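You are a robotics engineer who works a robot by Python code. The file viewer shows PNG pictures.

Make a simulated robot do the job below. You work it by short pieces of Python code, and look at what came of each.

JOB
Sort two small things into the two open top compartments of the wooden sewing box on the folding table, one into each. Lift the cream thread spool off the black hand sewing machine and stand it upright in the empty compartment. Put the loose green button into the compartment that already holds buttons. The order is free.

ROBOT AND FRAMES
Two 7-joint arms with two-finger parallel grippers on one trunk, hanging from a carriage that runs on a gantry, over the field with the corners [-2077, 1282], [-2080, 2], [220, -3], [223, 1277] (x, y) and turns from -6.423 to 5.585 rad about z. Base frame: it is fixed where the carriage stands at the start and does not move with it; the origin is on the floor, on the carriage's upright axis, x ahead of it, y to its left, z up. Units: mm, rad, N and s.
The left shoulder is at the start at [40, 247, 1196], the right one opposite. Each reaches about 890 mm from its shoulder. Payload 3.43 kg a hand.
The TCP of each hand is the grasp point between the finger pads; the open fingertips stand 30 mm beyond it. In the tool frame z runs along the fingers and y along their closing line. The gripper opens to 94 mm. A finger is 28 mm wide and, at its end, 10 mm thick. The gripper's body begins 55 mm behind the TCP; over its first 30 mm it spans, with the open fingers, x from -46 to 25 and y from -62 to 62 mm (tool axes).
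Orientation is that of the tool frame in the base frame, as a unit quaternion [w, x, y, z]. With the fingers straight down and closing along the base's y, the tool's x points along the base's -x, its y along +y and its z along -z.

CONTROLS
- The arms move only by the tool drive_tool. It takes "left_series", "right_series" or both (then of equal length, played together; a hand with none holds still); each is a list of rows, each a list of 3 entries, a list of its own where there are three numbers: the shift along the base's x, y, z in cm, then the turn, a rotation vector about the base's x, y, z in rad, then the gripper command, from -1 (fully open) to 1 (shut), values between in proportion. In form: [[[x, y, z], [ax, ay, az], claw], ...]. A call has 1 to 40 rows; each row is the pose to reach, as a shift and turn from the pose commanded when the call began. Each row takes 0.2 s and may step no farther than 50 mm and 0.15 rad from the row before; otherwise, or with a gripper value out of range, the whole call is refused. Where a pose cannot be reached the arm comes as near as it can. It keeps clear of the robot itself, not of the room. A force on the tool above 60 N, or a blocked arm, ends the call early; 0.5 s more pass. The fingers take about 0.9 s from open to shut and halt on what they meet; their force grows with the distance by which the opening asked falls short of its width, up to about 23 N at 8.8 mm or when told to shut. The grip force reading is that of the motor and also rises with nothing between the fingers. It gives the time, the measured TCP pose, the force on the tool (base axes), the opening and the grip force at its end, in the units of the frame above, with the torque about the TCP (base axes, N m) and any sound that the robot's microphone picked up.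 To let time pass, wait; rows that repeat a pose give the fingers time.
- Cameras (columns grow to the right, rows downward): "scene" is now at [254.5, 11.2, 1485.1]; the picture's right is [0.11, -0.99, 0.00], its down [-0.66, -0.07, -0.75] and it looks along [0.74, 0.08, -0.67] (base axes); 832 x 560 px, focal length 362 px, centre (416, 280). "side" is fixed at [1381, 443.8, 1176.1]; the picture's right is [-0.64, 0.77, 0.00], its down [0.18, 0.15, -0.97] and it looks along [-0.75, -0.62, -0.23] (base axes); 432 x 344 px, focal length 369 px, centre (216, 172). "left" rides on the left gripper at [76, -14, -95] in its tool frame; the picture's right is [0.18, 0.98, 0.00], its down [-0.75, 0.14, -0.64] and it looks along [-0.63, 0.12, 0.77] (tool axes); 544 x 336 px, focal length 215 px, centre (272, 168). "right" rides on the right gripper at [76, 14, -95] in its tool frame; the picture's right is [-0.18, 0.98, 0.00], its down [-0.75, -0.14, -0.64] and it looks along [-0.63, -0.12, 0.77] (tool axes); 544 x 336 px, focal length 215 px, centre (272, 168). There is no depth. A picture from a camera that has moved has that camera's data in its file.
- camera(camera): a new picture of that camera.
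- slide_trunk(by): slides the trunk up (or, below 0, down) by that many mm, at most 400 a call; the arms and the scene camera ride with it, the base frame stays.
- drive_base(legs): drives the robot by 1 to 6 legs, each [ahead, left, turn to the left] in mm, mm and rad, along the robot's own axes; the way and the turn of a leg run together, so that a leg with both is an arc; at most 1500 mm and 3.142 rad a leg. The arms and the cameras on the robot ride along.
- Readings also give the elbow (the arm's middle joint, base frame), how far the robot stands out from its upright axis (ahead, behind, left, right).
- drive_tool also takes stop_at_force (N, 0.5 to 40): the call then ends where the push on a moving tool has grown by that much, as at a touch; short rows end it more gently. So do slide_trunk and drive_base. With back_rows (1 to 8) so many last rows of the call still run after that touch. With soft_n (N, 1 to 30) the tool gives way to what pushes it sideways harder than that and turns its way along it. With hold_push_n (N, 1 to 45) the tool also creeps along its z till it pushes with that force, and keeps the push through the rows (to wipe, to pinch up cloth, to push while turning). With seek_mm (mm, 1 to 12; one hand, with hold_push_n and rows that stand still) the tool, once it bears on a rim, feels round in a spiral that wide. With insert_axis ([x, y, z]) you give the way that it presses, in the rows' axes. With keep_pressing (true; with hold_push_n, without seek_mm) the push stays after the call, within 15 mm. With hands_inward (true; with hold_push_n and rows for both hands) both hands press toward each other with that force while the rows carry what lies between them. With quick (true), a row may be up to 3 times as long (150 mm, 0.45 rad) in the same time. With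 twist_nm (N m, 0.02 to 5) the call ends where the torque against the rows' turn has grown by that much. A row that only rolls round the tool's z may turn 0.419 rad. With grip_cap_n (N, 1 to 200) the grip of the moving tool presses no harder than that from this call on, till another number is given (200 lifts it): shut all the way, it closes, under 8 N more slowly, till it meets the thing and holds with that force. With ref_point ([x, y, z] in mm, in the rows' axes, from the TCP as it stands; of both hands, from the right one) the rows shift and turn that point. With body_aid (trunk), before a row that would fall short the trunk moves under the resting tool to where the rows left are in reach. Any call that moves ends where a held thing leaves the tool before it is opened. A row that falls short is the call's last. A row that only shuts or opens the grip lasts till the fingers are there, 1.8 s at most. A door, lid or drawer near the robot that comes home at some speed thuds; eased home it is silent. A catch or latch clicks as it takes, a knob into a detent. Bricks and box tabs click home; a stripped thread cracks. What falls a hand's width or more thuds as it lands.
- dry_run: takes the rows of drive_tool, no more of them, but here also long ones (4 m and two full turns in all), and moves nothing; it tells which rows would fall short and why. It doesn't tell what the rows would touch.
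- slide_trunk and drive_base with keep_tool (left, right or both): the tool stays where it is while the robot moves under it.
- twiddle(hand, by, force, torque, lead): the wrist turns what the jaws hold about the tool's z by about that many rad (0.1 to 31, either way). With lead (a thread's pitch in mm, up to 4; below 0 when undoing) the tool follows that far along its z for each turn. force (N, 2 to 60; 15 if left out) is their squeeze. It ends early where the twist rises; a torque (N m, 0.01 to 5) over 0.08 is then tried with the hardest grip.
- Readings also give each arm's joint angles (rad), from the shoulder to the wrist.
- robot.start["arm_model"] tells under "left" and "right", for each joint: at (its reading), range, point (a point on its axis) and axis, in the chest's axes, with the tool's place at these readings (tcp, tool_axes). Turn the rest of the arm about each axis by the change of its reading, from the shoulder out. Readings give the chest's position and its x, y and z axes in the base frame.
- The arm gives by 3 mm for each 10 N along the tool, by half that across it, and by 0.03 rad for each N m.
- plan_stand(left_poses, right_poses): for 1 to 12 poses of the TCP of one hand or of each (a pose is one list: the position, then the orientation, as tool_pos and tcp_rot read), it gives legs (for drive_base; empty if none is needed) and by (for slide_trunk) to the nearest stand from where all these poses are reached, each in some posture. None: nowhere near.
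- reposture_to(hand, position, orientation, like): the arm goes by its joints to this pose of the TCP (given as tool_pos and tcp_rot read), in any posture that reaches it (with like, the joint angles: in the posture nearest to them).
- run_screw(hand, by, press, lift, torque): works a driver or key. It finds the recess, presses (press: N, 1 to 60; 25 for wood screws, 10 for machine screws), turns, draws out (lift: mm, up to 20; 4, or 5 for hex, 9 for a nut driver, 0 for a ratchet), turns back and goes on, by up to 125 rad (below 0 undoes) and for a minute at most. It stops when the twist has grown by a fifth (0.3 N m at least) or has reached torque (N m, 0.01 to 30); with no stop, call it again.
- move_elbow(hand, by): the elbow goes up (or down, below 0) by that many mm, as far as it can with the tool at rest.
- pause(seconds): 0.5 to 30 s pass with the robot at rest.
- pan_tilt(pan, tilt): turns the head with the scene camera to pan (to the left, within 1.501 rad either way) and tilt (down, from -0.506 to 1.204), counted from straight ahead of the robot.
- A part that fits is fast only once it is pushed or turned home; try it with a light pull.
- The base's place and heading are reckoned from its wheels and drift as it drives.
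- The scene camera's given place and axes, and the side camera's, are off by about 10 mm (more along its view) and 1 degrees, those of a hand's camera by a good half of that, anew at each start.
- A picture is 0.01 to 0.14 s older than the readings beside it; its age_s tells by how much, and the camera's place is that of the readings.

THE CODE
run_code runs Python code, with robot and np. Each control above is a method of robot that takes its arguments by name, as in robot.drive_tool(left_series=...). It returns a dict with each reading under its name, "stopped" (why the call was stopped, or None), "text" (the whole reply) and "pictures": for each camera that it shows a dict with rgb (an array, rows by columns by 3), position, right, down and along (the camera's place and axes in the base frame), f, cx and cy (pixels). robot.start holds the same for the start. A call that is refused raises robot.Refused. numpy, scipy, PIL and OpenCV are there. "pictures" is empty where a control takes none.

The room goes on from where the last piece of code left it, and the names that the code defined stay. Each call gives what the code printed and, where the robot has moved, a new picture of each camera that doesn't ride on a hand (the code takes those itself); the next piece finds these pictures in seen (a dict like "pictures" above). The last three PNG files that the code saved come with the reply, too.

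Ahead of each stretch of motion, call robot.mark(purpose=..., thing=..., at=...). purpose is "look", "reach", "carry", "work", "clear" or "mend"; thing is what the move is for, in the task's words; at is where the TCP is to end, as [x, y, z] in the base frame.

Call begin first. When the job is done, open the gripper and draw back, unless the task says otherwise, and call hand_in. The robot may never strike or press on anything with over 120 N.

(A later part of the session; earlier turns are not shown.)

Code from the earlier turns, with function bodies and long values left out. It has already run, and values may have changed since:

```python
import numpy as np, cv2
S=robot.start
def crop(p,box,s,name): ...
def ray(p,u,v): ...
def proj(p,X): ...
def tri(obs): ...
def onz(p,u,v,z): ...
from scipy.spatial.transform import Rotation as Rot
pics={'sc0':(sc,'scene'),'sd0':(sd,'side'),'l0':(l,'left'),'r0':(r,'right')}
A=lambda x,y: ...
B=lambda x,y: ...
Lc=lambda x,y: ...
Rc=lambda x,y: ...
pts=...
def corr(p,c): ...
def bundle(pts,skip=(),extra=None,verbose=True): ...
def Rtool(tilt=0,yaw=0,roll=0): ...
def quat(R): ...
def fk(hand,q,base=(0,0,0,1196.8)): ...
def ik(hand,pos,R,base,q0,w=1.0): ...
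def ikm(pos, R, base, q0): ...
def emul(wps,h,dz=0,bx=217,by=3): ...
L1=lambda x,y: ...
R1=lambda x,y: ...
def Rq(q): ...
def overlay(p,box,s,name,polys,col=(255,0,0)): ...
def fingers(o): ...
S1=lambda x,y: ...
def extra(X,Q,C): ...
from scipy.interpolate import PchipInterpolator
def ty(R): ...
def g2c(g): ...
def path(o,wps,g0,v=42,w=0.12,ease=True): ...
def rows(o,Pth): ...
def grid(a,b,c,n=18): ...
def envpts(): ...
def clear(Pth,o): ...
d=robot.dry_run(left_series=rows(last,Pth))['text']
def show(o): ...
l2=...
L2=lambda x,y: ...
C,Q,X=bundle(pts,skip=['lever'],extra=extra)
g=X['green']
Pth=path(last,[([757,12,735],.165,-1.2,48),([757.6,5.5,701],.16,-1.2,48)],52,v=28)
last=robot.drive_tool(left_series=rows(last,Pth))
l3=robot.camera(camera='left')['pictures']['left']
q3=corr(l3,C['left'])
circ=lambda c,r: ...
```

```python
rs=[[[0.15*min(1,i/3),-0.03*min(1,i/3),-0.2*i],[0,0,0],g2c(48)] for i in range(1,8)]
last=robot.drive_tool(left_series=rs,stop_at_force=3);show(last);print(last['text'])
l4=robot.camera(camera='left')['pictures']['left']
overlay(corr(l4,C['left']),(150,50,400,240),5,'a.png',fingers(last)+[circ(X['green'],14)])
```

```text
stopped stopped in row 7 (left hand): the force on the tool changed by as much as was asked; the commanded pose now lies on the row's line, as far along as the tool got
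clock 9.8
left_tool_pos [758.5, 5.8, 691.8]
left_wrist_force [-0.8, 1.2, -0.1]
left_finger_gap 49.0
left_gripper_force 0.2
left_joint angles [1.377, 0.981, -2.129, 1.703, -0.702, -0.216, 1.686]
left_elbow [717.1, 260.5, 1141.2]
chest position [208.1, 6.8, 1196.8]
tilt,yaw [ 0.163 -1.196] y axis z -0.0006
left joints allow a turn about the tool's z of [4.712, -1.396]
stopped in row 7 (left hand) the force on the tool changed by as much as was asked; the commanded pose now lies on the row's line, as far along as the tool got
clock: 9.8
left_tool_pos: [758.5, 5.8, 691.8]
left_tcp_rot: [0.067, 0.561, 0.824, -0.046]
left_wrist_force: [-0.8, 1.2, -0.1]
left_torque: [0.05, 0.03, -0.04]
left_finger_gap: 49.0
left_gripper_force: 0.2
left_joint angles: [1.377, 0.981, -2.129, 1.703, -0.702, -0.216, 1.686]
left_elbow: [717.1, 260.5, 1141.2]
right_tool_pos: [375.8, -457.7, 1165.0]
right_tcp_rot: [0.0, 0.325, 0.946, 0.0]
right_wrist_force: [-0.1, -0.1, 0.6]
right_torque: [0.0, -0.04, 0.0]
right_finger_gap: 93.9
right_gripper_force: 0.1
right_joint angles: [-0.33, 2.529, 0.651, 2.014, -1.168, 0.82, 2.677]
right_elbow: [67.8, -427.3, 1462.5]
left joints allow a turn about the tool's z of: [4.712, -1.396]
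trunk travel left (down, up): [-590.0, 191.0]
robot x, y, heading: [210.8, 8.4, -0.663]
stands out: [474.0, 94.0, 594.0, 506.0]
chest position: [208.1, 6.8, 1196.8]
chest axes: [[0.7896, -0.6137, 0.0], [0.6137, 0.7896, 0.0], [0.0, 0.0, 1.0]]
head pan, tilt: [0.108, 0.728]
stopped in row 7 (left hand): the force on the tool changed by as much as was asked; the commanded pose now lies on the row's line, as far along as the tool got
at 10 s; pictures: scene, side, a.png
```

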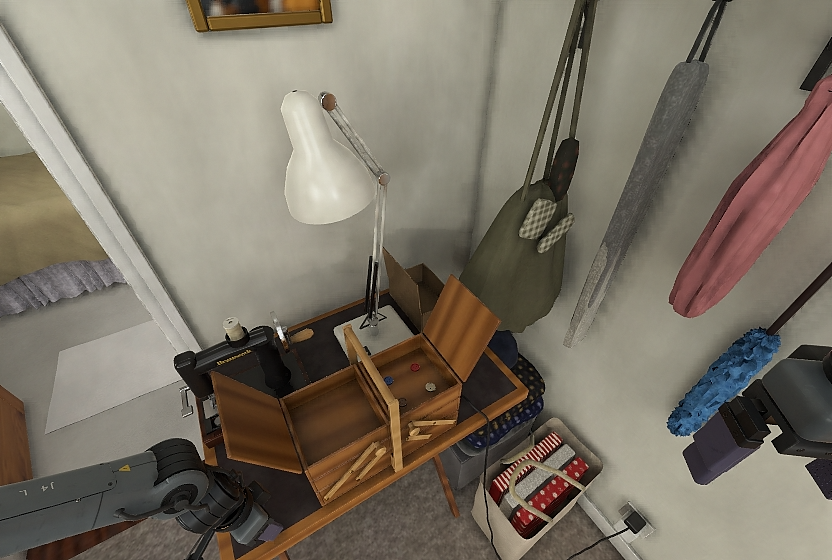

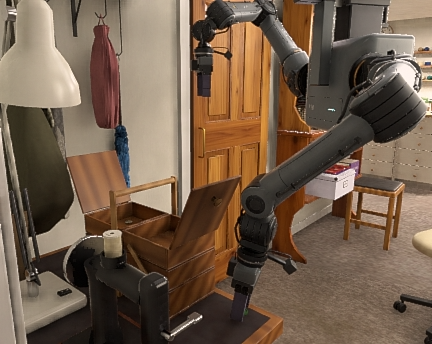

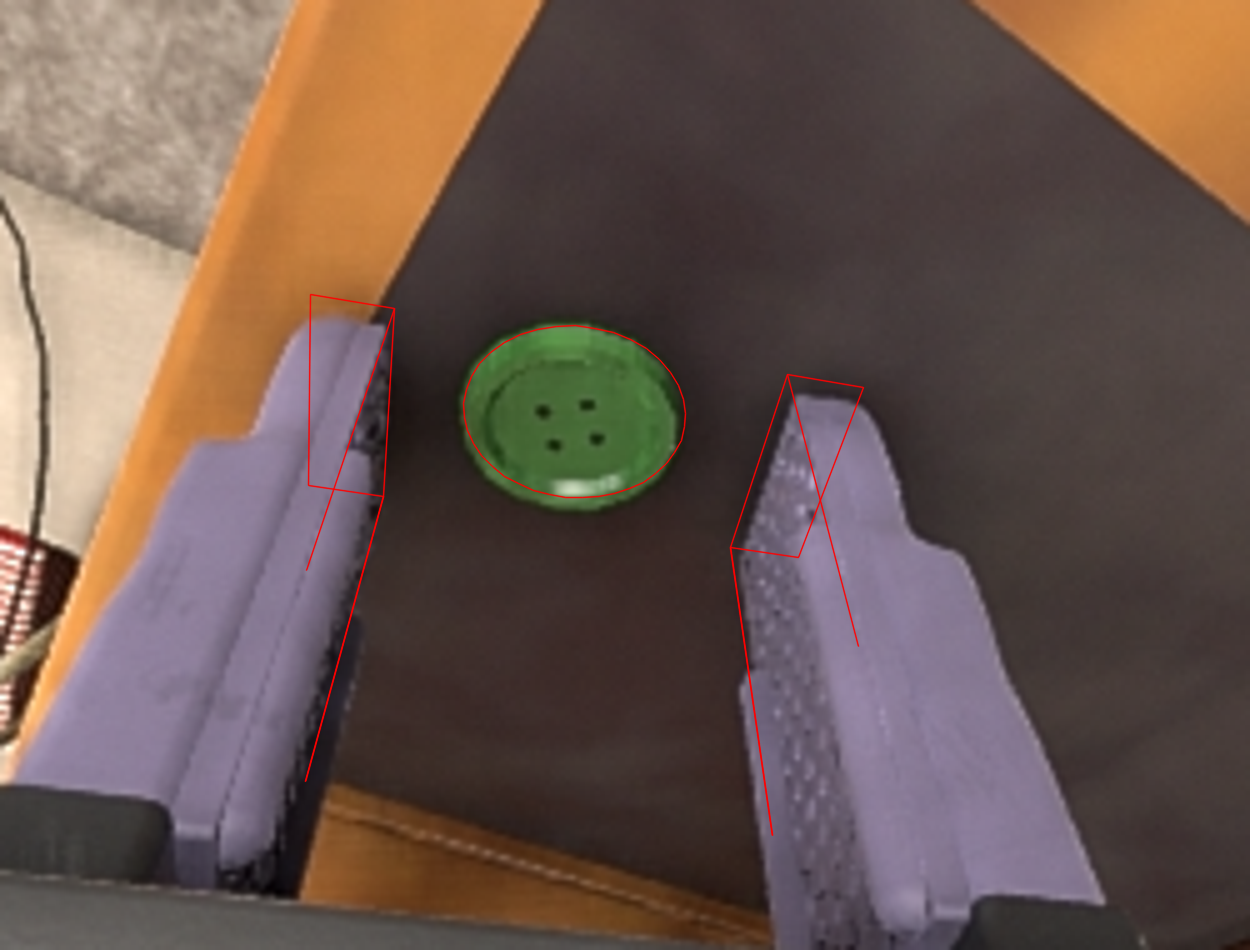

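```python
last=robot.drive_tool(left_series=[[[0,0,0],[0,0,0],1]],grip_cap_n=12);show(last)
l5=robot.camera(camera='left')['pictures']['left']
crop(l5,(150,50,400,240),5,'a.png')
```

```text
stopped None
clock 11.3
left_tool_pos [758.6, 5.8, 691.8]
left_wrist_force [0.6, -0.5, -0.1]
left_finger_gap 26.1
left_gripper_force 10.8
left_joint angles [1.377, 0.981, -2.129, 1.703, -0.702, -0.216, 1.686]
left_elbow [717.1, 260.5, 1141.2]
chest position [208.1, 6.8, 1196.8]
tilt,yaw [ 0.163 -1.195] y axis z 0.0021
left_mean force [-0.08, -0.02, 0.4]
right_mean force [-0.01, 0.02, 0.15]
left joints allow a turn about the tool's z of [4.712, -1.396]
at 11 s; pictures: scene, side, a.png
```

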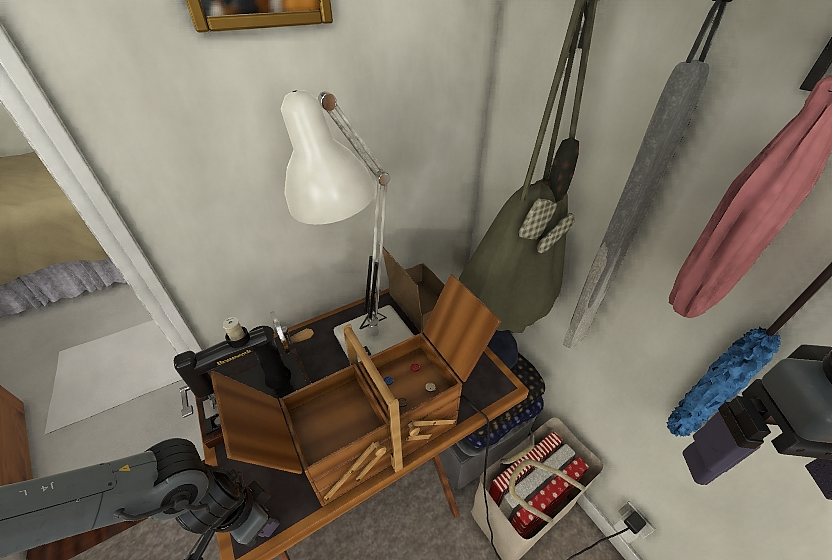

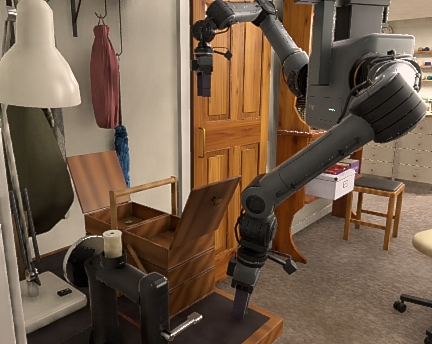

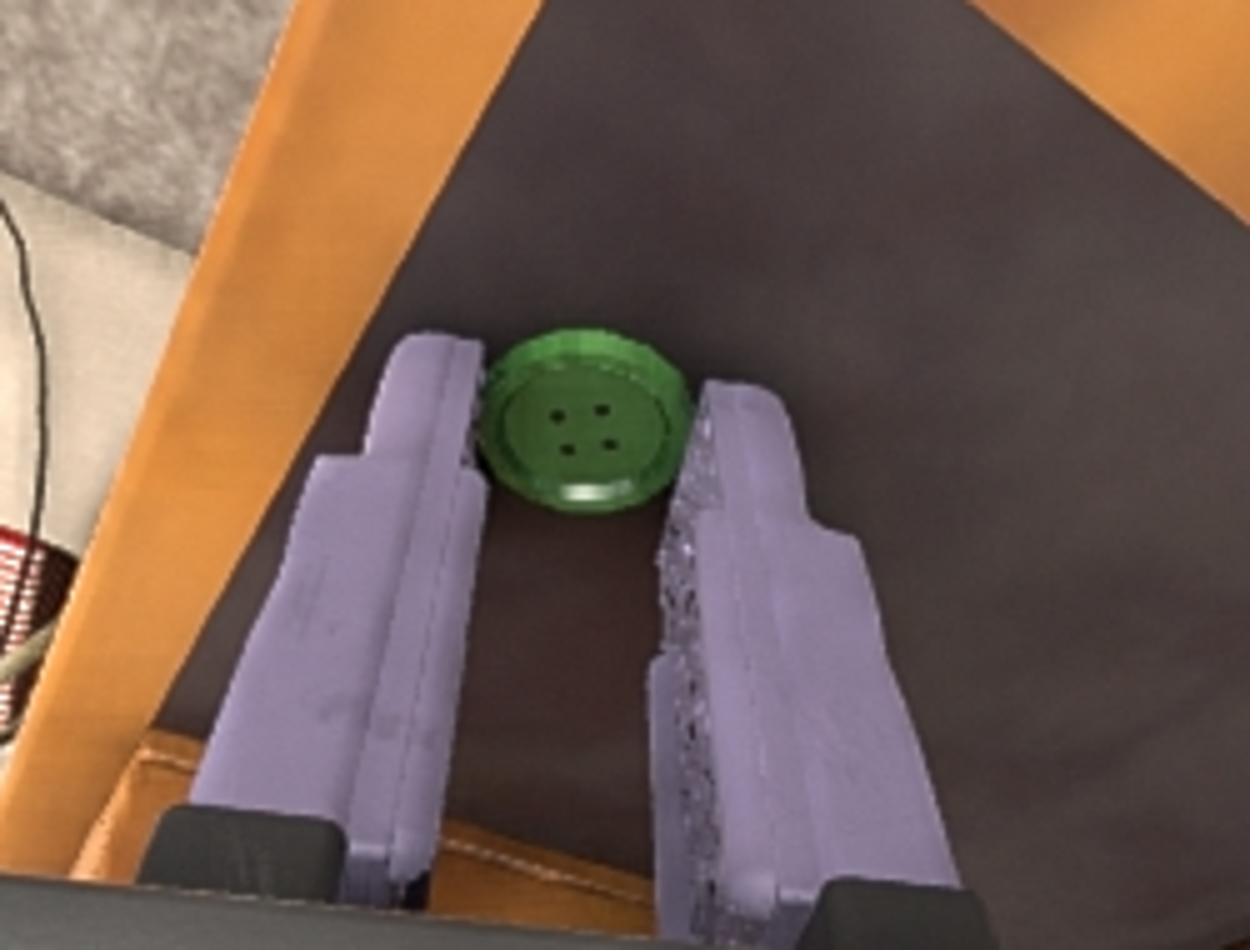

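```python
def tyr(R):
    y,r,t=(R*Rot.from_quat([0,1,0,0]).inv()).as_euler('ZXY');return -t,y,r
def path(o,wps,g0,v=42,w=0.12,ease=True):
    t,y,r=tyr(Rq(o['left_tcp_rot']))
    W=np.array([list(o['left_tool_pos'])+[t,y,g0,r]]+[list(a[0])+list(a[1:4])+[a[4] if len(a)>4 else 0] for a in wps],float)
    d=np.maximum(np.linalg.norm(np.diff(W[:,:3],axis=0),axis=1)/v,np.linalg.norm(np.diff(W[:,3:5],axis=0),axis=1)/w)+1e-6
    s=np.r_[0,np.cumsum(d)];f=PchipInterpolator(s,W)
    n=int(np.ceil(s[-1]))+(2 if ease else 0);k=np.ones(n)
    if ease and n>=4: k[[0,-1]]=.33;k[[1,-2]]=.7
    return f(np.cumsum(k)/k.sum()*s[-1])
def rows(o,Pth):
    p0=np.array(o['left_tool_pos']);R0=Rq(o['left_tcp_rot'])
    return [[[float(a) for a in (p[:3]-p0)/10],[float(a) for a in (Rtool(p[3],p[4],p[6])*R0.inv()).as_rotvec()],g2c(p[5])] for p in Pth]
def clear(Pth,o,lim=45):
    E=envpts();best={}
    ch=o['chest position'];base=(ch[0],ch[1],o['robot x, y, heading'][2],ch[2]);q=np.array(o['left_joint angles']);ms=[]
    for i,p in enumerate(Pth):
        R=Rtool(p[3],p[4],p[6]);g=max(p[5],30)/2;hw=max(52,g+15)
        boxes={'finger':([-15,-g-16,-55],[15,g+16,30]),'body':([-30,-hw,-110],[27,hw,-55]),'motor':([-46,-30,-110],[0,30,-70]),'cam':([55,-38,-130],[103,10,-78])}
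        m,q=ikm(p[:3],R,base,q);J=fk('left',q,base)[2];ms.append(m)
        for en,e in E.items():
            L=R.inv().apply(e-p[:3])
            ds={bn:np.linalg.norm(np.maximum(0,np.maximum(np.array(lo)-L,L-np.array(hi))),axis=1).min() for bn,(lo,hi) in boxes.items()}
            ds['wrist']=min(np.linalg.norm(L-[0,0,z],axis=1).min() for z in range(-200,-120,15))-50
            ds['fore']=min(np.linalg.norm(e-c,axis=1).min() for c in np.linspace(J[3],J[4],8))-48
            for bn,d in ds.items():
                if d<best.get((en,bn),(lim,))[0]: best[(en,bn)]=(round(float(d)),i)
    return best,'margin',round(float(min(ms)),2)
W1=[([757,12,730],.165,-1.2,0),([753,42,800],.17,-1.2,0),([750,60,900],.17,-1.15,0),([755,45,1010],.16,-1.0,0),([770,-40,1058],.15,-.85,0),([800,-260,1030],.13,-.5,0,.03),([805,-345,985],.12,-.36,0,.05),([807,-358,935],.12,-.35,0,.05)]
Pall=path(last,W1+[([809,-351,820],.12,-.35,0,.05)],0,v=40)
print(len(Pall),clear(Pall,last));print(robot.dry_run(left_series=rows(last,Pall))['text'])
```

```text
25 ({('lidL', 'wrist'): (30, 1), ('lidL', 'fore'): (28, 0), ('knob', 'wrist'): (37, 1), ('knob', 'fore'): (41, 0), ('lidL', 'motor'): (40, 5), ('lidL', 'body'): (45, 6), ('lidL', 'finger'): (28, 9), ('handle', 'finger'): (41, 18), ('lidR', 'finger'): (34, 22), ('handle', 'body'): (19, 24), ('lidR', 'body'): (30, 24), ('handle', 'cam'): (33, 24), ('rim', 'finger'): (30, 22), ('handle', 'wrist'): (28, 24), ('rim', 'body'): (40, 24)}, 'margin', -0.33)
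left hand would fall short: row 21, 22, 23, 24, 25 (row 21: joint 3 at its end (1 is at the shoulder); short by 40.0 mm and 0.0 rad; another posture of the arm reaches the last pose; with body_aid the robot looks for a place from which the rows are in reach)
at 11 s; pictures: scene, side
```

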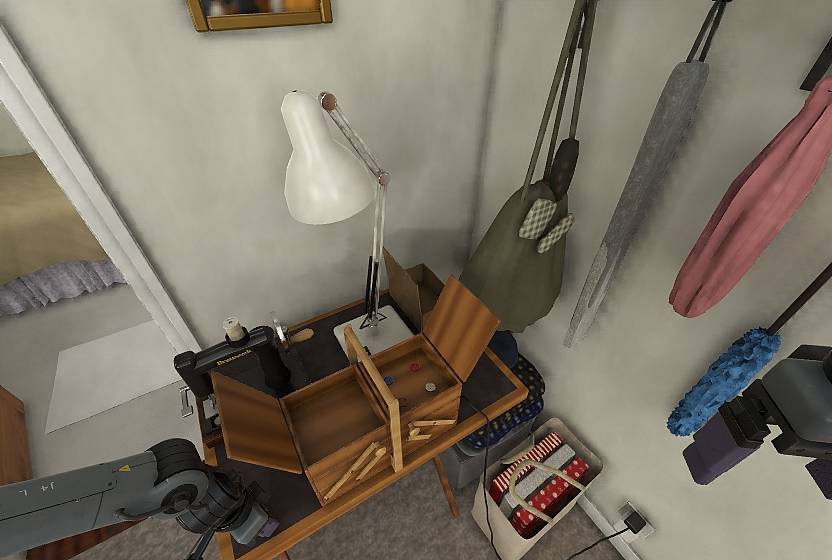

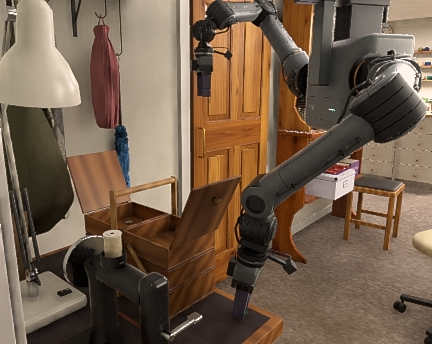

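```python
for t,y,r in [(.2,-.35,0),(.2,-.35,.04),(.24,-.35,.04),(.24,-.35,.07),(.28,-.35,.06),(.24,-.25,.03),(.24,-.45,.06),(.28,-.25,.04)]:
    W=W1[:5]+[([800,-260,1030],t,-.55,0,r/2),([803,-345,985],t,y,0,r),([803,-357,935],t,y,0,r),([807,-352,816],t,y,0,r)]
    Pall=path(last,W,0,v=40)
    print(t,y,r,clear(Pall[-8:],last,30),robot.dry_run(left_series=rows(last,Pall))['text'][:130])
```

```text
0.2 -0.35 0 ({('handle', 'body'): (13, 7), ('rim', 'finger'): (29, 5), ('handle', 'cam'): (28, 7), ('handle', 'wrist'): (19, 7)}, 'margin', 0.12) every row is in reach
0.2 -0.35 0.04 ({('handle', 'body'): (16, 7), ('rim', 'finger'): (29, 5), ('handle', 'wrist'): (24, 7)}, 'margin', -0.06) every row is in reach
0.24 -0.35 0.04 ({('handle', 'body'): (15, 7), ('rim', 'finger'): (29, 5), ('handle', 'wrist'): (22, 7), ('rim', 'body'): (30, 7)}, 'margin', 0.12) every row is in reach
0.24 -0.35 0.07 ({('handle', 'body'): (18, 7), ('rim', 'finger'): (30, 5), ('handle', 'wrist'): (25, 7), ('lidR', 'body'): (29, 7), ('rim', 'body'): (28, 7)}, 'margin', -0.04) every row is in reach
0.28 -0.35 0.06 ({('handle', 'body'): (16, 7), ('rim', 'finger'): (29, 5), ('handle', 'wrist'): (23, 7), ('rim', 'body'): (27, 7)}, 'margin', 0.17) every row is in reach
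0.24 -0.25 0.03 ({('handle', 'body'): (18, 7), ('handle', 'wrist'): (24, 7)}, 'margin', 0.02) every row is in reach
0.24 -0.45 0.06 ({('handle', 'body'): (14, 7), ('handle', 'cam'): (21, 7), ('rim', 'finger'): (29, 5), ('handle', 'wrist'): (21, 7), ('rim', 'body'): (27, 7)}, 'margin', 0.16) every row is in reach
0.28 -0.25 0.04 ({('handle', 'body'): (17, 7), ('handle', 'wrist'): (24, 7), ('rim', 'body'): (30, 7)}, 'margin', 0.14) every row is in reach
at 11 s; pictures: scene, side
```

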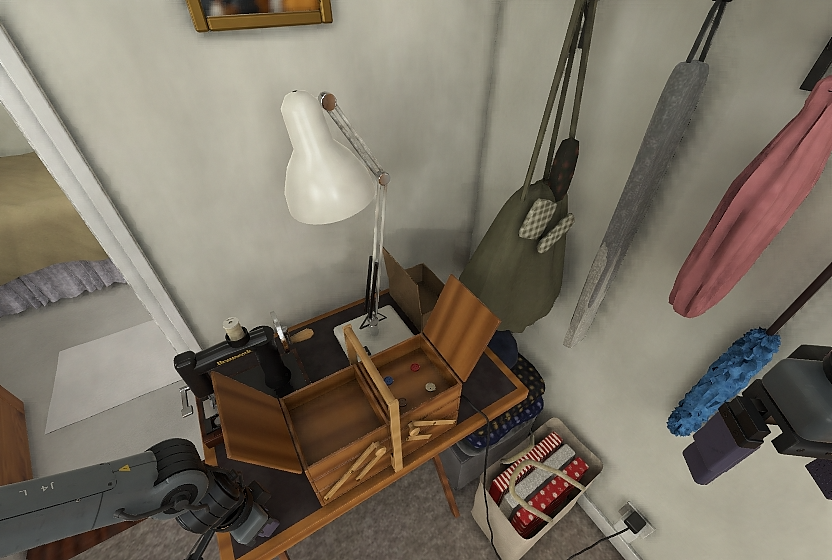

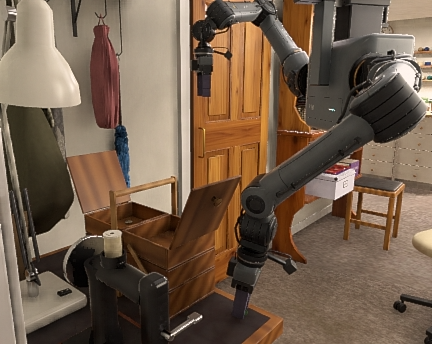

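```python
t,y,r=.22,-.3,.02
W=W1[:5]+[([800,-260,1030],t,-.55,0,r/2),([803,-345,985],t,y,0,r),([803,-358,915],t,y,0,r)]
Pth=path(last,W,0,v=40);d=robot.dry_run(left_series=rows(last,Pth))['text'];print(d,clear(Pth,last,35))
if 'every row' in d:
    robot.mark(purpose="carry",thing="loose green button",at=[807,-352,820])
    last=robot.drive_tool(left_series=rows(last,Pth));show(last)
    l6=robot.camera(camera='left')['pictures']['left']
    overlay(corr(l6,C['left']),(0,0,544,336),3,'a.png',[circ(X[k],11) for k in('red','blue','white','brown')]+[[X['hF'],X['hB']]])
```

```text
every row is in reach ({('lidL', 'fore'): (28, 0), ('lidL', 'wrist'): (31, 1), ('lidL', 'finger'): (28, 9)}, 'margin', 0.16)
stopped None
clock 16.4
left_tool_pos [803.0, -358.3, 914.6]
left_wrist_force [0.3, -0.1, 0.1]
left_finger_gap 26.1
left_gripper_force 10.6
left_joint angles [1.66, -0.19, -2.267, 0.489, -1.183, 0.457, 2.724]
left_elbow [597.6, -91.6, 1207.1]
chest position [208.2, 6.8, 1196.6]
tilt,yaw [ 0.218 -0.303] y axis z 0.0172
left joints allow a turn about the tool's z of [5.934, -0.349]
at 16 s; pictures: scene, side, a.png
```

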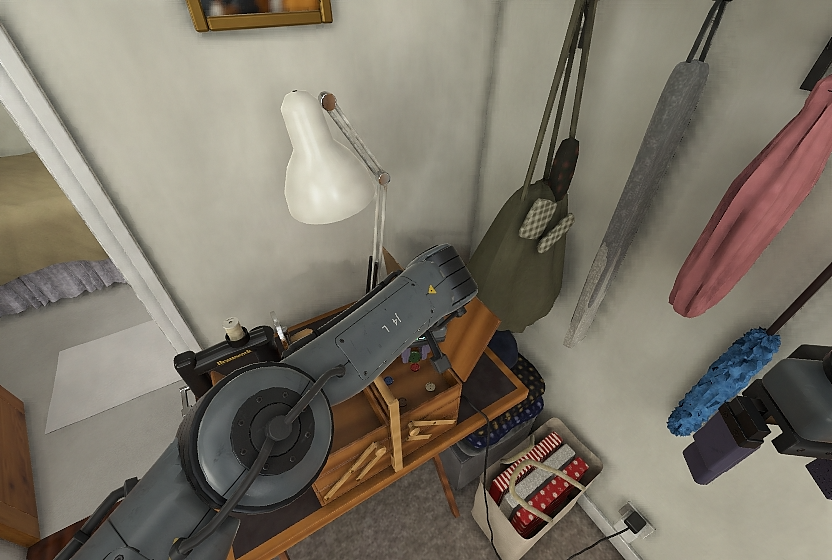

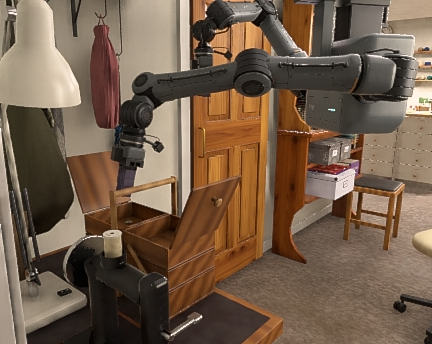

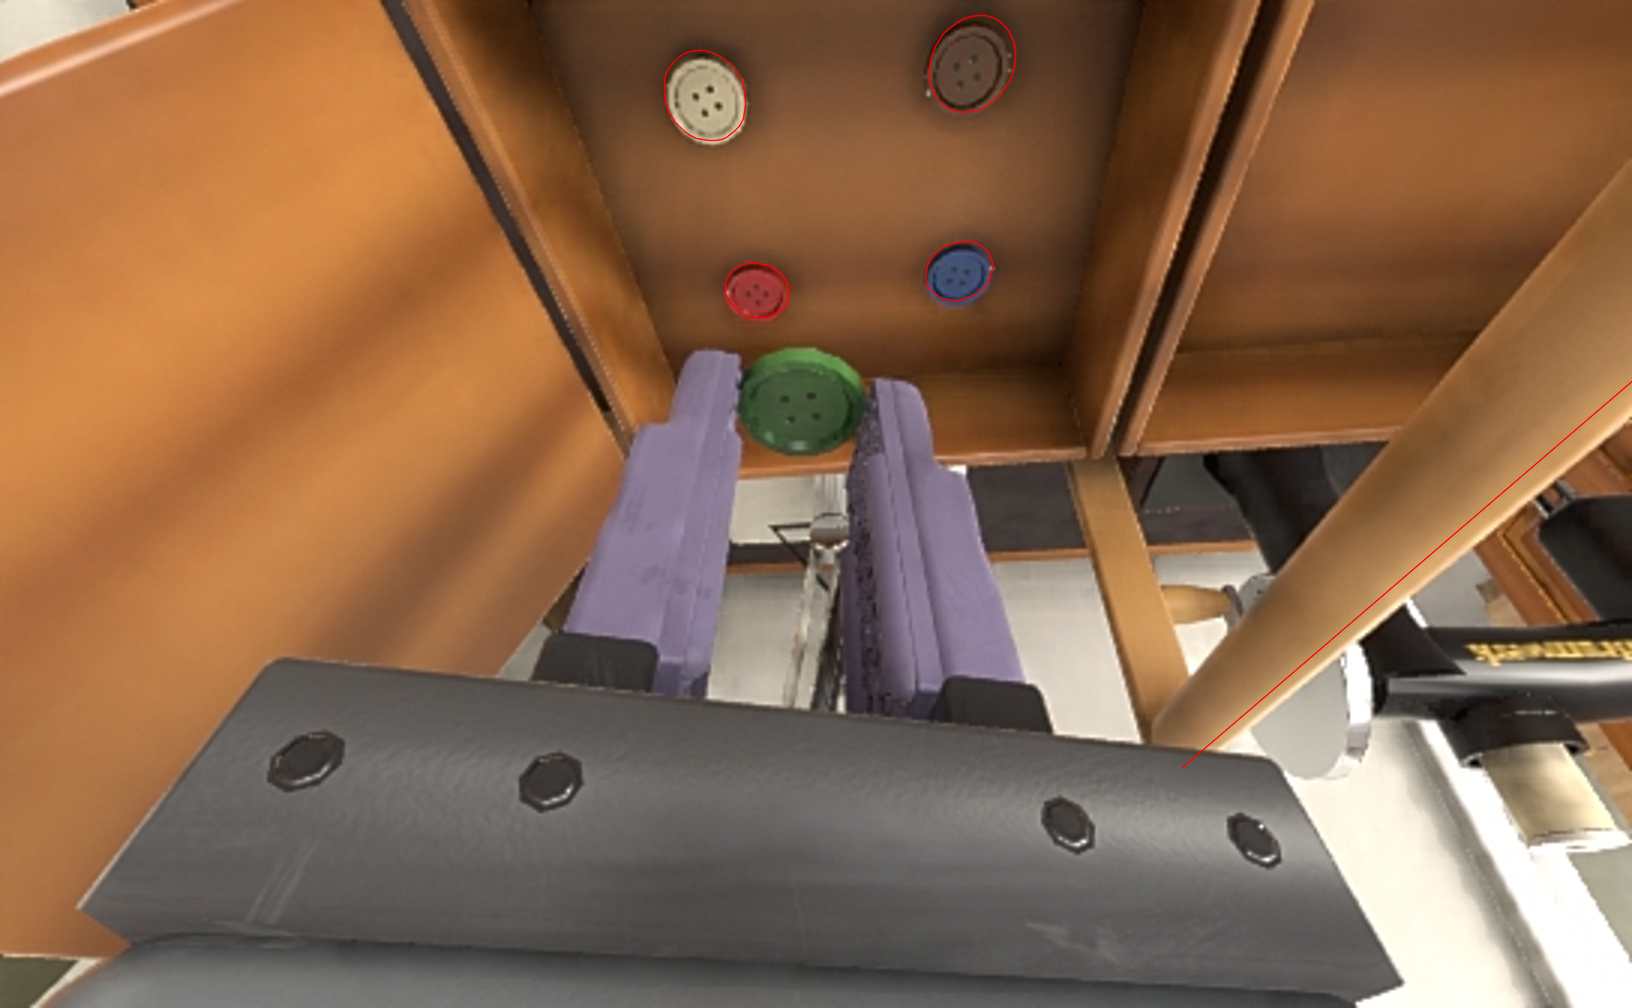

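```python
Pth=path(last,[([803.5,-356,865],t,y,0,r),([804,-351,829],t,y,0,r)],0,v=26)
d=robot.dry_run(left_series=rows(last,Pth))['text'];print(d,clear(Pth,last,30))
if 'every row' in d:
    last=robot.drive_tool(left_series=rows(last,Pth));show(last)
    if not last['stopped'] and np.linalg.norm(last['left_wrist_force'])<3:
        last=robot.drive_tool(left_series=[[[0,0,-0.2*i],[0,0,0],1] for i in range(1,8)],stop_at_force=2.5);show(last)
    l7=robot.camera(camera='left')['pictures']['left']
    crop(l7,(0,0,544,336),3,'a.png')
```

```text
every row is in reach ({('handle', 'body'): (15, 5), ('rim', 'finger'): (30, 2), ('handle', 'wrist'): (22, 5)}, 'margin', 0.18)
stopped None
clock 18.3
left_tool_pos [803.3, -349.7, 829.9]
left_wrist_force [0.4, 1.0, 0.0]
left_finger_gap 26.1
left_gripper_force 10.7
left_joint angles [1.484, -0.22, -2.314, 0.368, -1.08, 0.419, 2.724]
left_elbow [586.6, -96.3, 1148.8]
chest position [208.4, 7.5, 1199.3]
tilt,yaw [ 0.218 -0.303] y axis z 0.0172
left joints allow a turn about the tool's z of [5.934, -0.349]
stopped stopped in row 6 (left hand): the force on the tool changed by as much as was asked; the commanded pose now lies on the row's line, as far along as the tool got
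clock 20.0
left_tool_pos [803.5, -350.1, 819.9]
left_wrist_force [0.0, -1.3, 0.2]
left_finger_gap 26.1
left_gripper_force 10.0
left_joint angles [1.45, -0.267, -2.454, 0.298, -1.031, 0.532, 2.784]
left_elbow [570.6, -102.0, 1132.8]
chest position [208.4, 7.5, 1198.8]
tilt,yaw [ 0.221 -0.294] y axis z 0.0248
left joints allow a turn about the tool's z of [5.934, -0.175]
stopped in row 6 (left hand) the force on the tool changed by as much as was asked; the commanded pose now lies on the row's line, as far along as the tool got
at 20 s; pictures: scene, side, a.png
```

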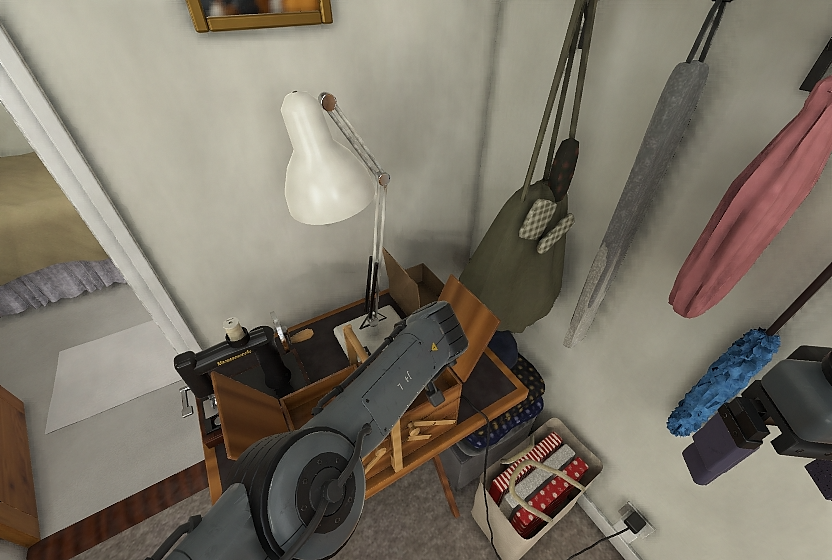

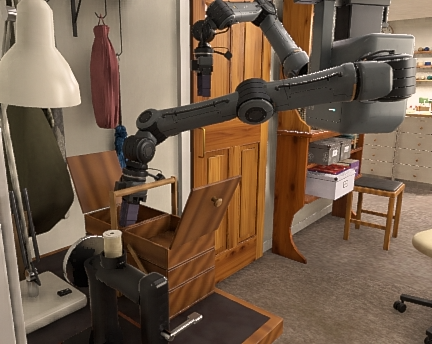

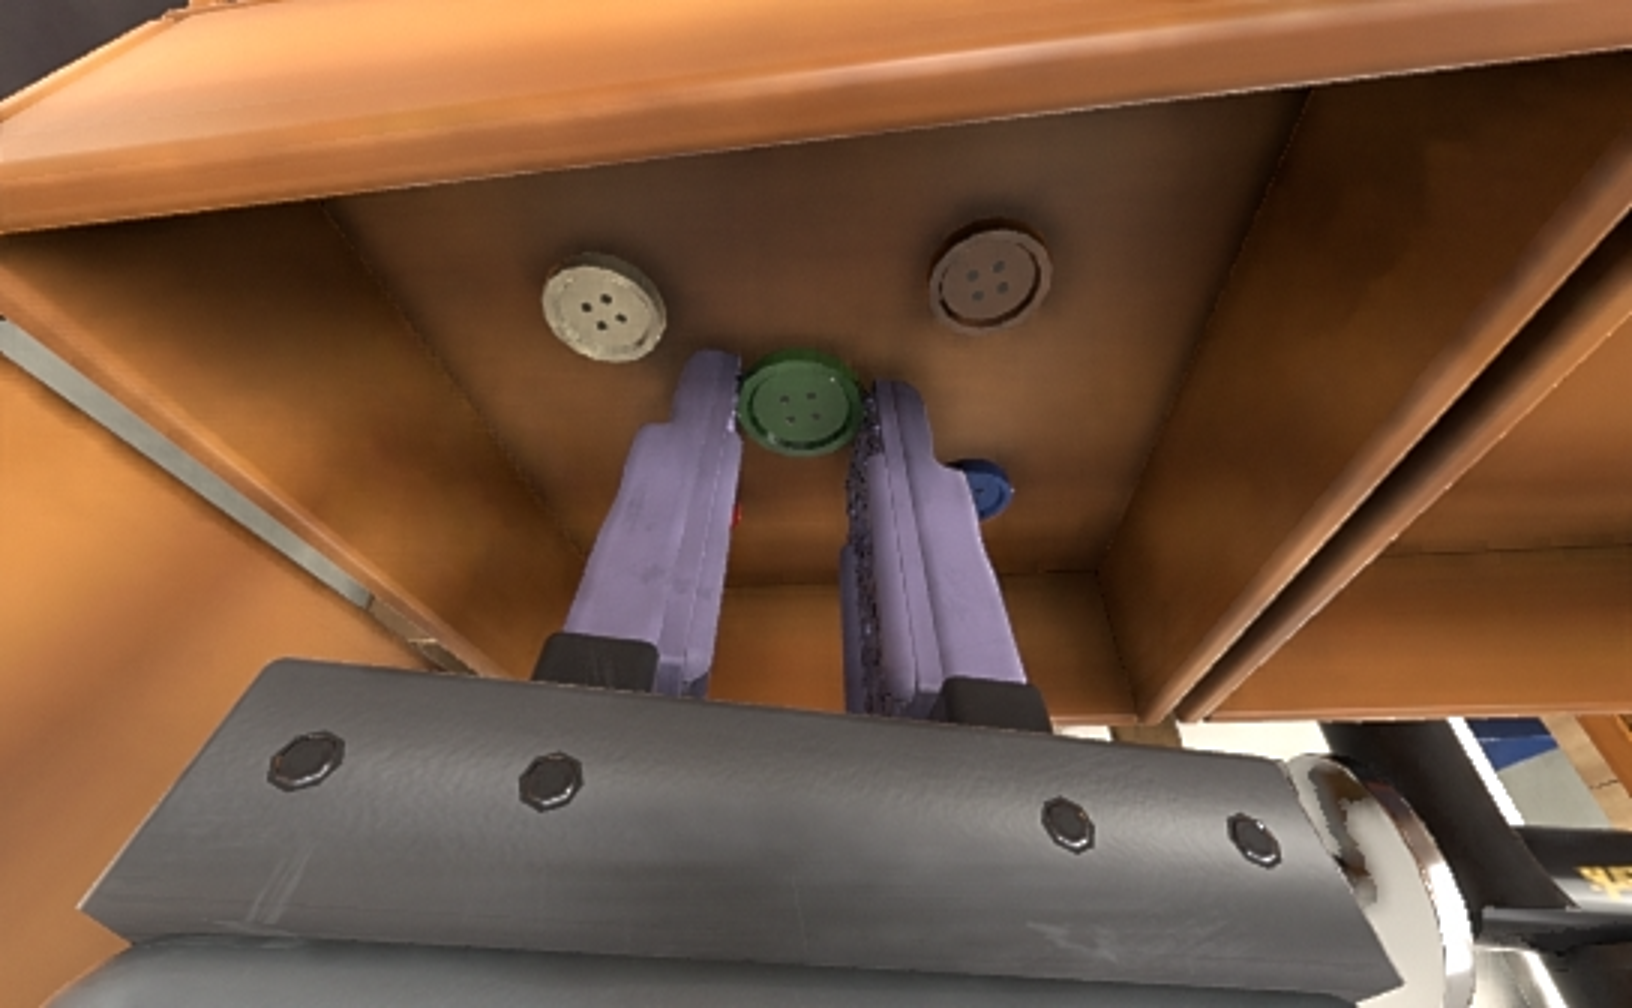

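```python
robot.mark(purpose="clear",thing="loose green button",at=[803,-356,935])
last=robot.drive_tool(left_series=[[[0,0,0],[0,0,0],g2c(36)]]);show(last)
if last['left_finger_gap']>31:
    Pth=path(last,[([803,-353,850],.225,-.3,36,.02),([803,-356,935],.235,-.3,42,.015)],36,v=34)
    d=robot.dry_run(left_series=rows(last,Pth))['text'];print(d)
    last=robot.drive_tool(left_series=rows(last,Pth));show(last)
    l8=robot.camera(camera='left')['pictures']['left']
    crop(l8,(0,0,544,336),3,'a.png')
    for ts in (.25,.3,.35,.4):
        W=[([815,-335,990],.25,-.3,50),([890,-225,1020],.3,-.33,60),([1000,-95,1015],ts,-.33,66),([1030,-64,985],ts,-.33,66),([1041,-66,932],ts,-.33,66),([1041,-66,1000],ts,-.33,66),([950,-160,1000],ts,-.33,0),([815,-176,930],ts,-.4,0),([806,-176,835],ts,-.4,0)]
        Pth=path(last,W,42);print(ts,len(Pth),clear(Pth,last,40),robot.dry_run(left_series=rows(last,Pth))['text'])
    c0=X['spooltop']
    overlay(Q['sd0'],(85,220,145,280),16,'b.png',[circ(c0,16),circ(c0-[0,0,34],22),circ(c0-[0,0,52],22)])
```

```text
stopped None
clock 20.8
left_tool_pos [805.5, -349.9, 820.7]
left_wrist_force [0.4, -0.8, -1.1]
left_finger_gap 36.2
left_gripper_force 0.1
left_joint angles [1.452, -0.264, -2.442, 0.3, -1.037, 0.524, 2.777]
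left_elbow [576.8, -103.0, 1138.1]
chest position [208.5, 7.5, 1198.8]
tilt,yaw [ 0.221 -0.294] y axis z 0.0248
left_mean force [0.0, -0.31, 0.63]
right_mean force [0.39, 0.32, 0.03]
left joints allow a turn about the tool's z of [5.934, -0.175]
every row is in reach
stopped None
clock 22.4
left_tool_pos [800.6, -356.3, 936.6]
left_wrist_force [0.1, 1.4, -0.3]
left_finger_gap 41.9
left_gripper_force 0.0
left_joint angles [1.672, -0.145, -2.059, 0.508, -1.292, 0.278, 2.639]
left_elbow [601.8, -87.8, 1215.7]
chest position [208.5, 7.6, 1198.8]
tilt,yaw [ 0.235 -0.304] y axis z 0.0137
left joints allow a turn about the tool's z of [6.109, -0.873]
0.25 24 ({('handle', 'finger'): (29, 1), ('lidL', 'cam'): (36, 11), ('handle', 'body'): (25, 22), ('lidL', 'finger'): (37, 23), ('lidL', 'body'): (28, 23), ('rim', 'finger'): (34, 23)}, 'margin', 0.22) every row is in reach
0.3 24 ({('handle', 'finger'): (29, 1), ('lidL', 'cam'): (32, 11), ('handle', 'body'): (26, 22), ('lidL', 'finger'): (36, 23), ('lidL', 'body'): (26, 23), ('rim', 'finger'): (34, 23)}, 'margin', 0.21) every row is in reach
0.35 24 ({('handle', 'finger'): (29, 1), ('lidL', 'cam'): (28, 11), ('handle', 'body'): (28, 22), ('lidL', 'finger'): (36, 23), ('lidL', 'body'): (24, 23), ('rim', 'finger'): (34, 23)}, 'margin', 0.2) every row is in reach
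0.4 24 ({('handle', 'finger'): (29, 1), ('lidL', 'cam'): (23, 11), ('handle', 'body'): (28, 22), ('lidL', 'finger'): (36, 23), ('lidL', 'body'): (22, 23), ('rim', 'finger'): (34, 23), ('rim', 'body'): (39, 23)}, 'margin', 0.19) every row is in reach
at 22 s; pictures: scene, side, a.png, b.png
```

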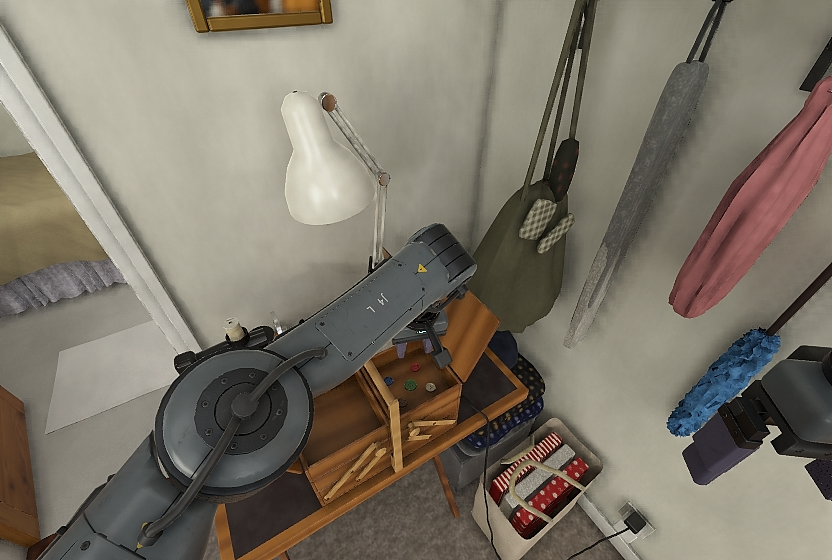

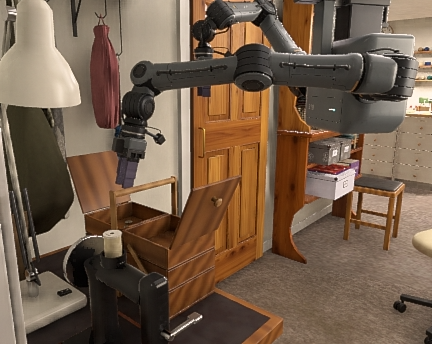

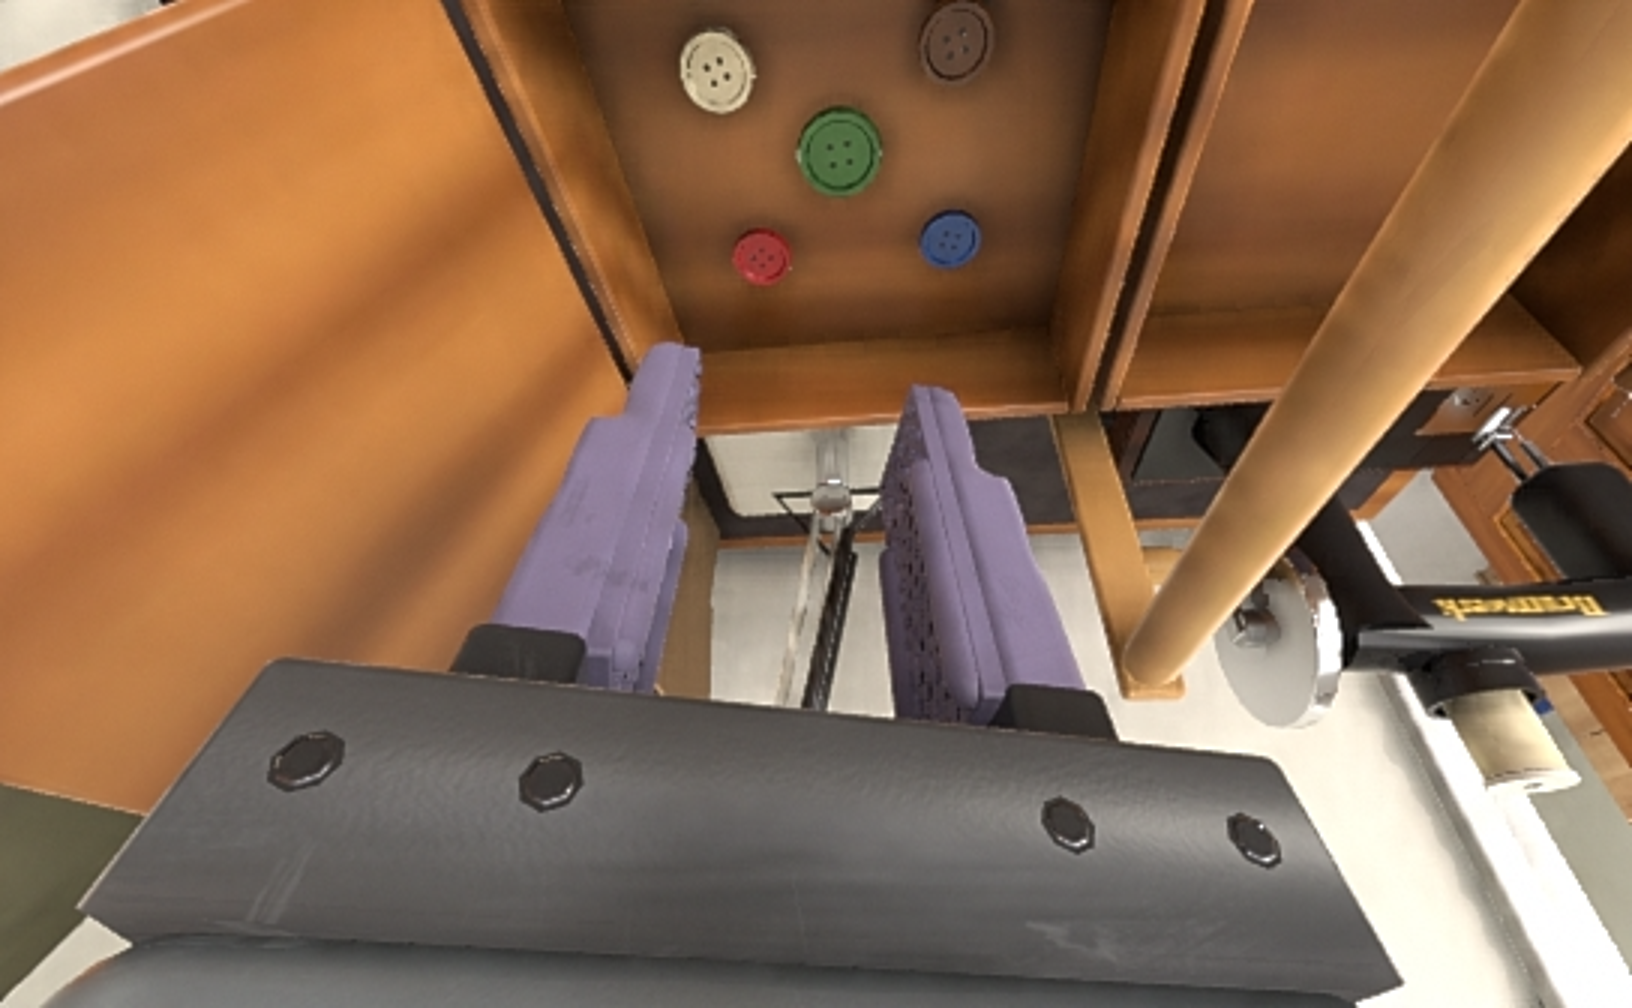

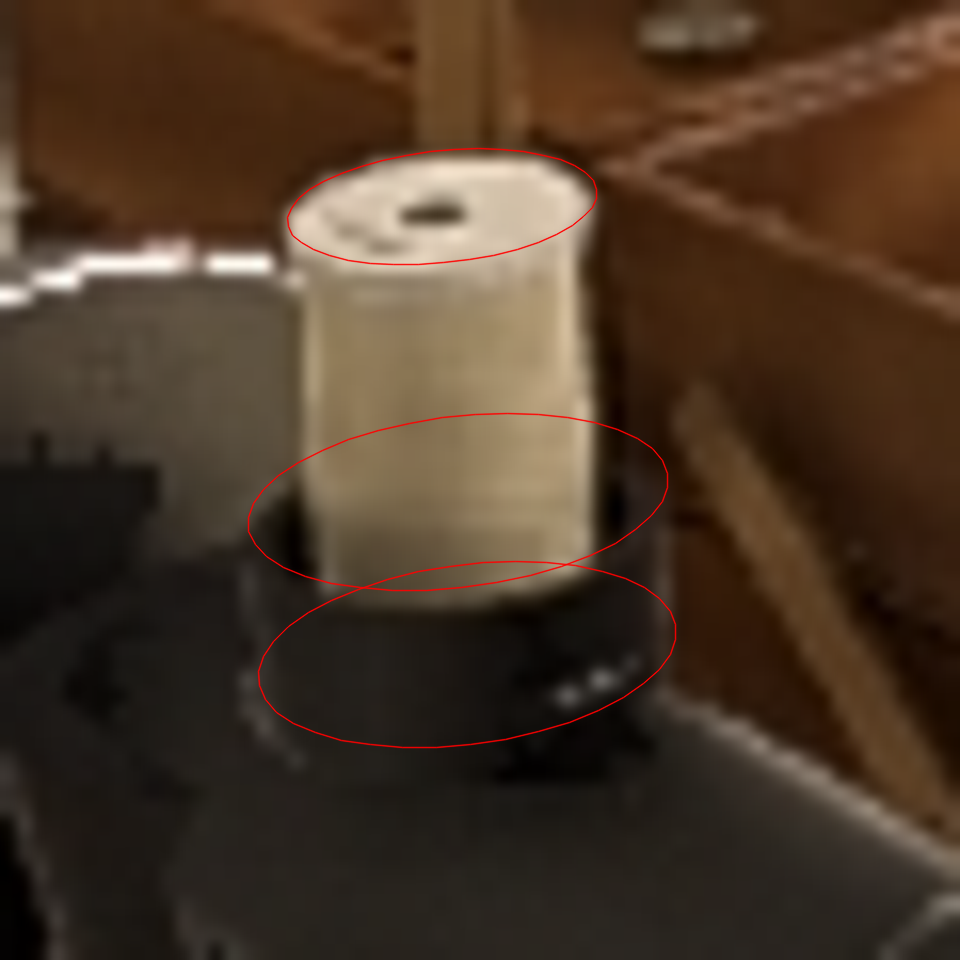

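```python
q=corr(seen['scene'],C['scene'])
lc=tri([(Q['sc0'],540+315/4,40+520/4),(Q['sd0'],37,101),(q,330,196)]);print('lamp',lc)
ts,ys=.27,-.33
W=[([812,-335,995],.25,-.3,50),([885,-215,1020],ts,ys,60),([995,-90,1012],ts,ys,66),([1034,-64,980],ts,ys,66)]
Pth=path(last,W,42,v=38);d=robot.dry_run(left_series=rows(last,Pth))['text'];cl=clear(Pth,last,120);print(d,cl)
if 'every row' in d and np.linalg.norm(lc[0]-[1035,-322,1140])<20 and min(v[0] for k,v in cl[0].items() if k[0]=='lamp')>45:
    robot.mark(purpose="reach",thing="cream thread spool",at=[1041,-66,931])
    last=robot.drive_tool(left_series=rows(last,Pth));show(last)
    l9=robot.camera(camera='left')['pictures']['left']
    overlay(corr(l9,C['left']),(120,40,420,250),5,'a.png',[circ(c0,16),circ(c0-[0,0,36],22)]+fingers(last))
    crop(robot.camera(camera='side')['pictures']['side'],(40,120,200,300),6,'b.png')
```

```text
lamp (array([1036.82981778, -320.12624064, 1145.21912941]), [array([-2.5,  0. ]), array([-0.7, -1.7]), array([2.6, 1.2])])
every row is in reach ({('lidR', 'finger'): (65, 0), ('lidR', 'body'): (93, 0), ('lidR', 'motor'): (117, 0), ('handle', 'finger'): (32, 2), ('handle', 'body'): (64, 0), ('handle', 'motor'): (94, 0), ('handle', 'cam'): (75, 0), ('handle', 'wrist'): (103, 0), ('rim', 'finger'): (88, 0), ('lamp', 'motor'): (72, 7), ('lamp', 'wrist'): (79, 6), ('lamp', 'body'): (80, 7), ('lamp', 'finger'): (104, 7), ('lidL', 'finger'): (87, 8), ('lidL', 'body'): (100, 9), ('lidL', 'cam'): (55, 13), ('lidL', 'wrist'): (117, 13)}, 'margin', 0.22)
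stopped None
clock 25.6
left_tool_pos [1034.7, -63.4, 978.8]
left_wrist_force [-1.1, -0.3, 0.8]
left_finger_gap 64.8
left_gripper_force 0.1
left_joint angles [1.813, 0.543, -2.173, 0.726, -1.157, 0.356, 2.166]
left_elbow [721.2, 114.4, 1254.3]
chest position [208.4, 7.6, 1198.9]
tilt,yaw [ 0.267 -0.331] y axis z -0.0042
left joints allow a turn about the tool's z of [5.411, -1.047]
at 26 s; pictures: scene, side, a.png, b.png
```

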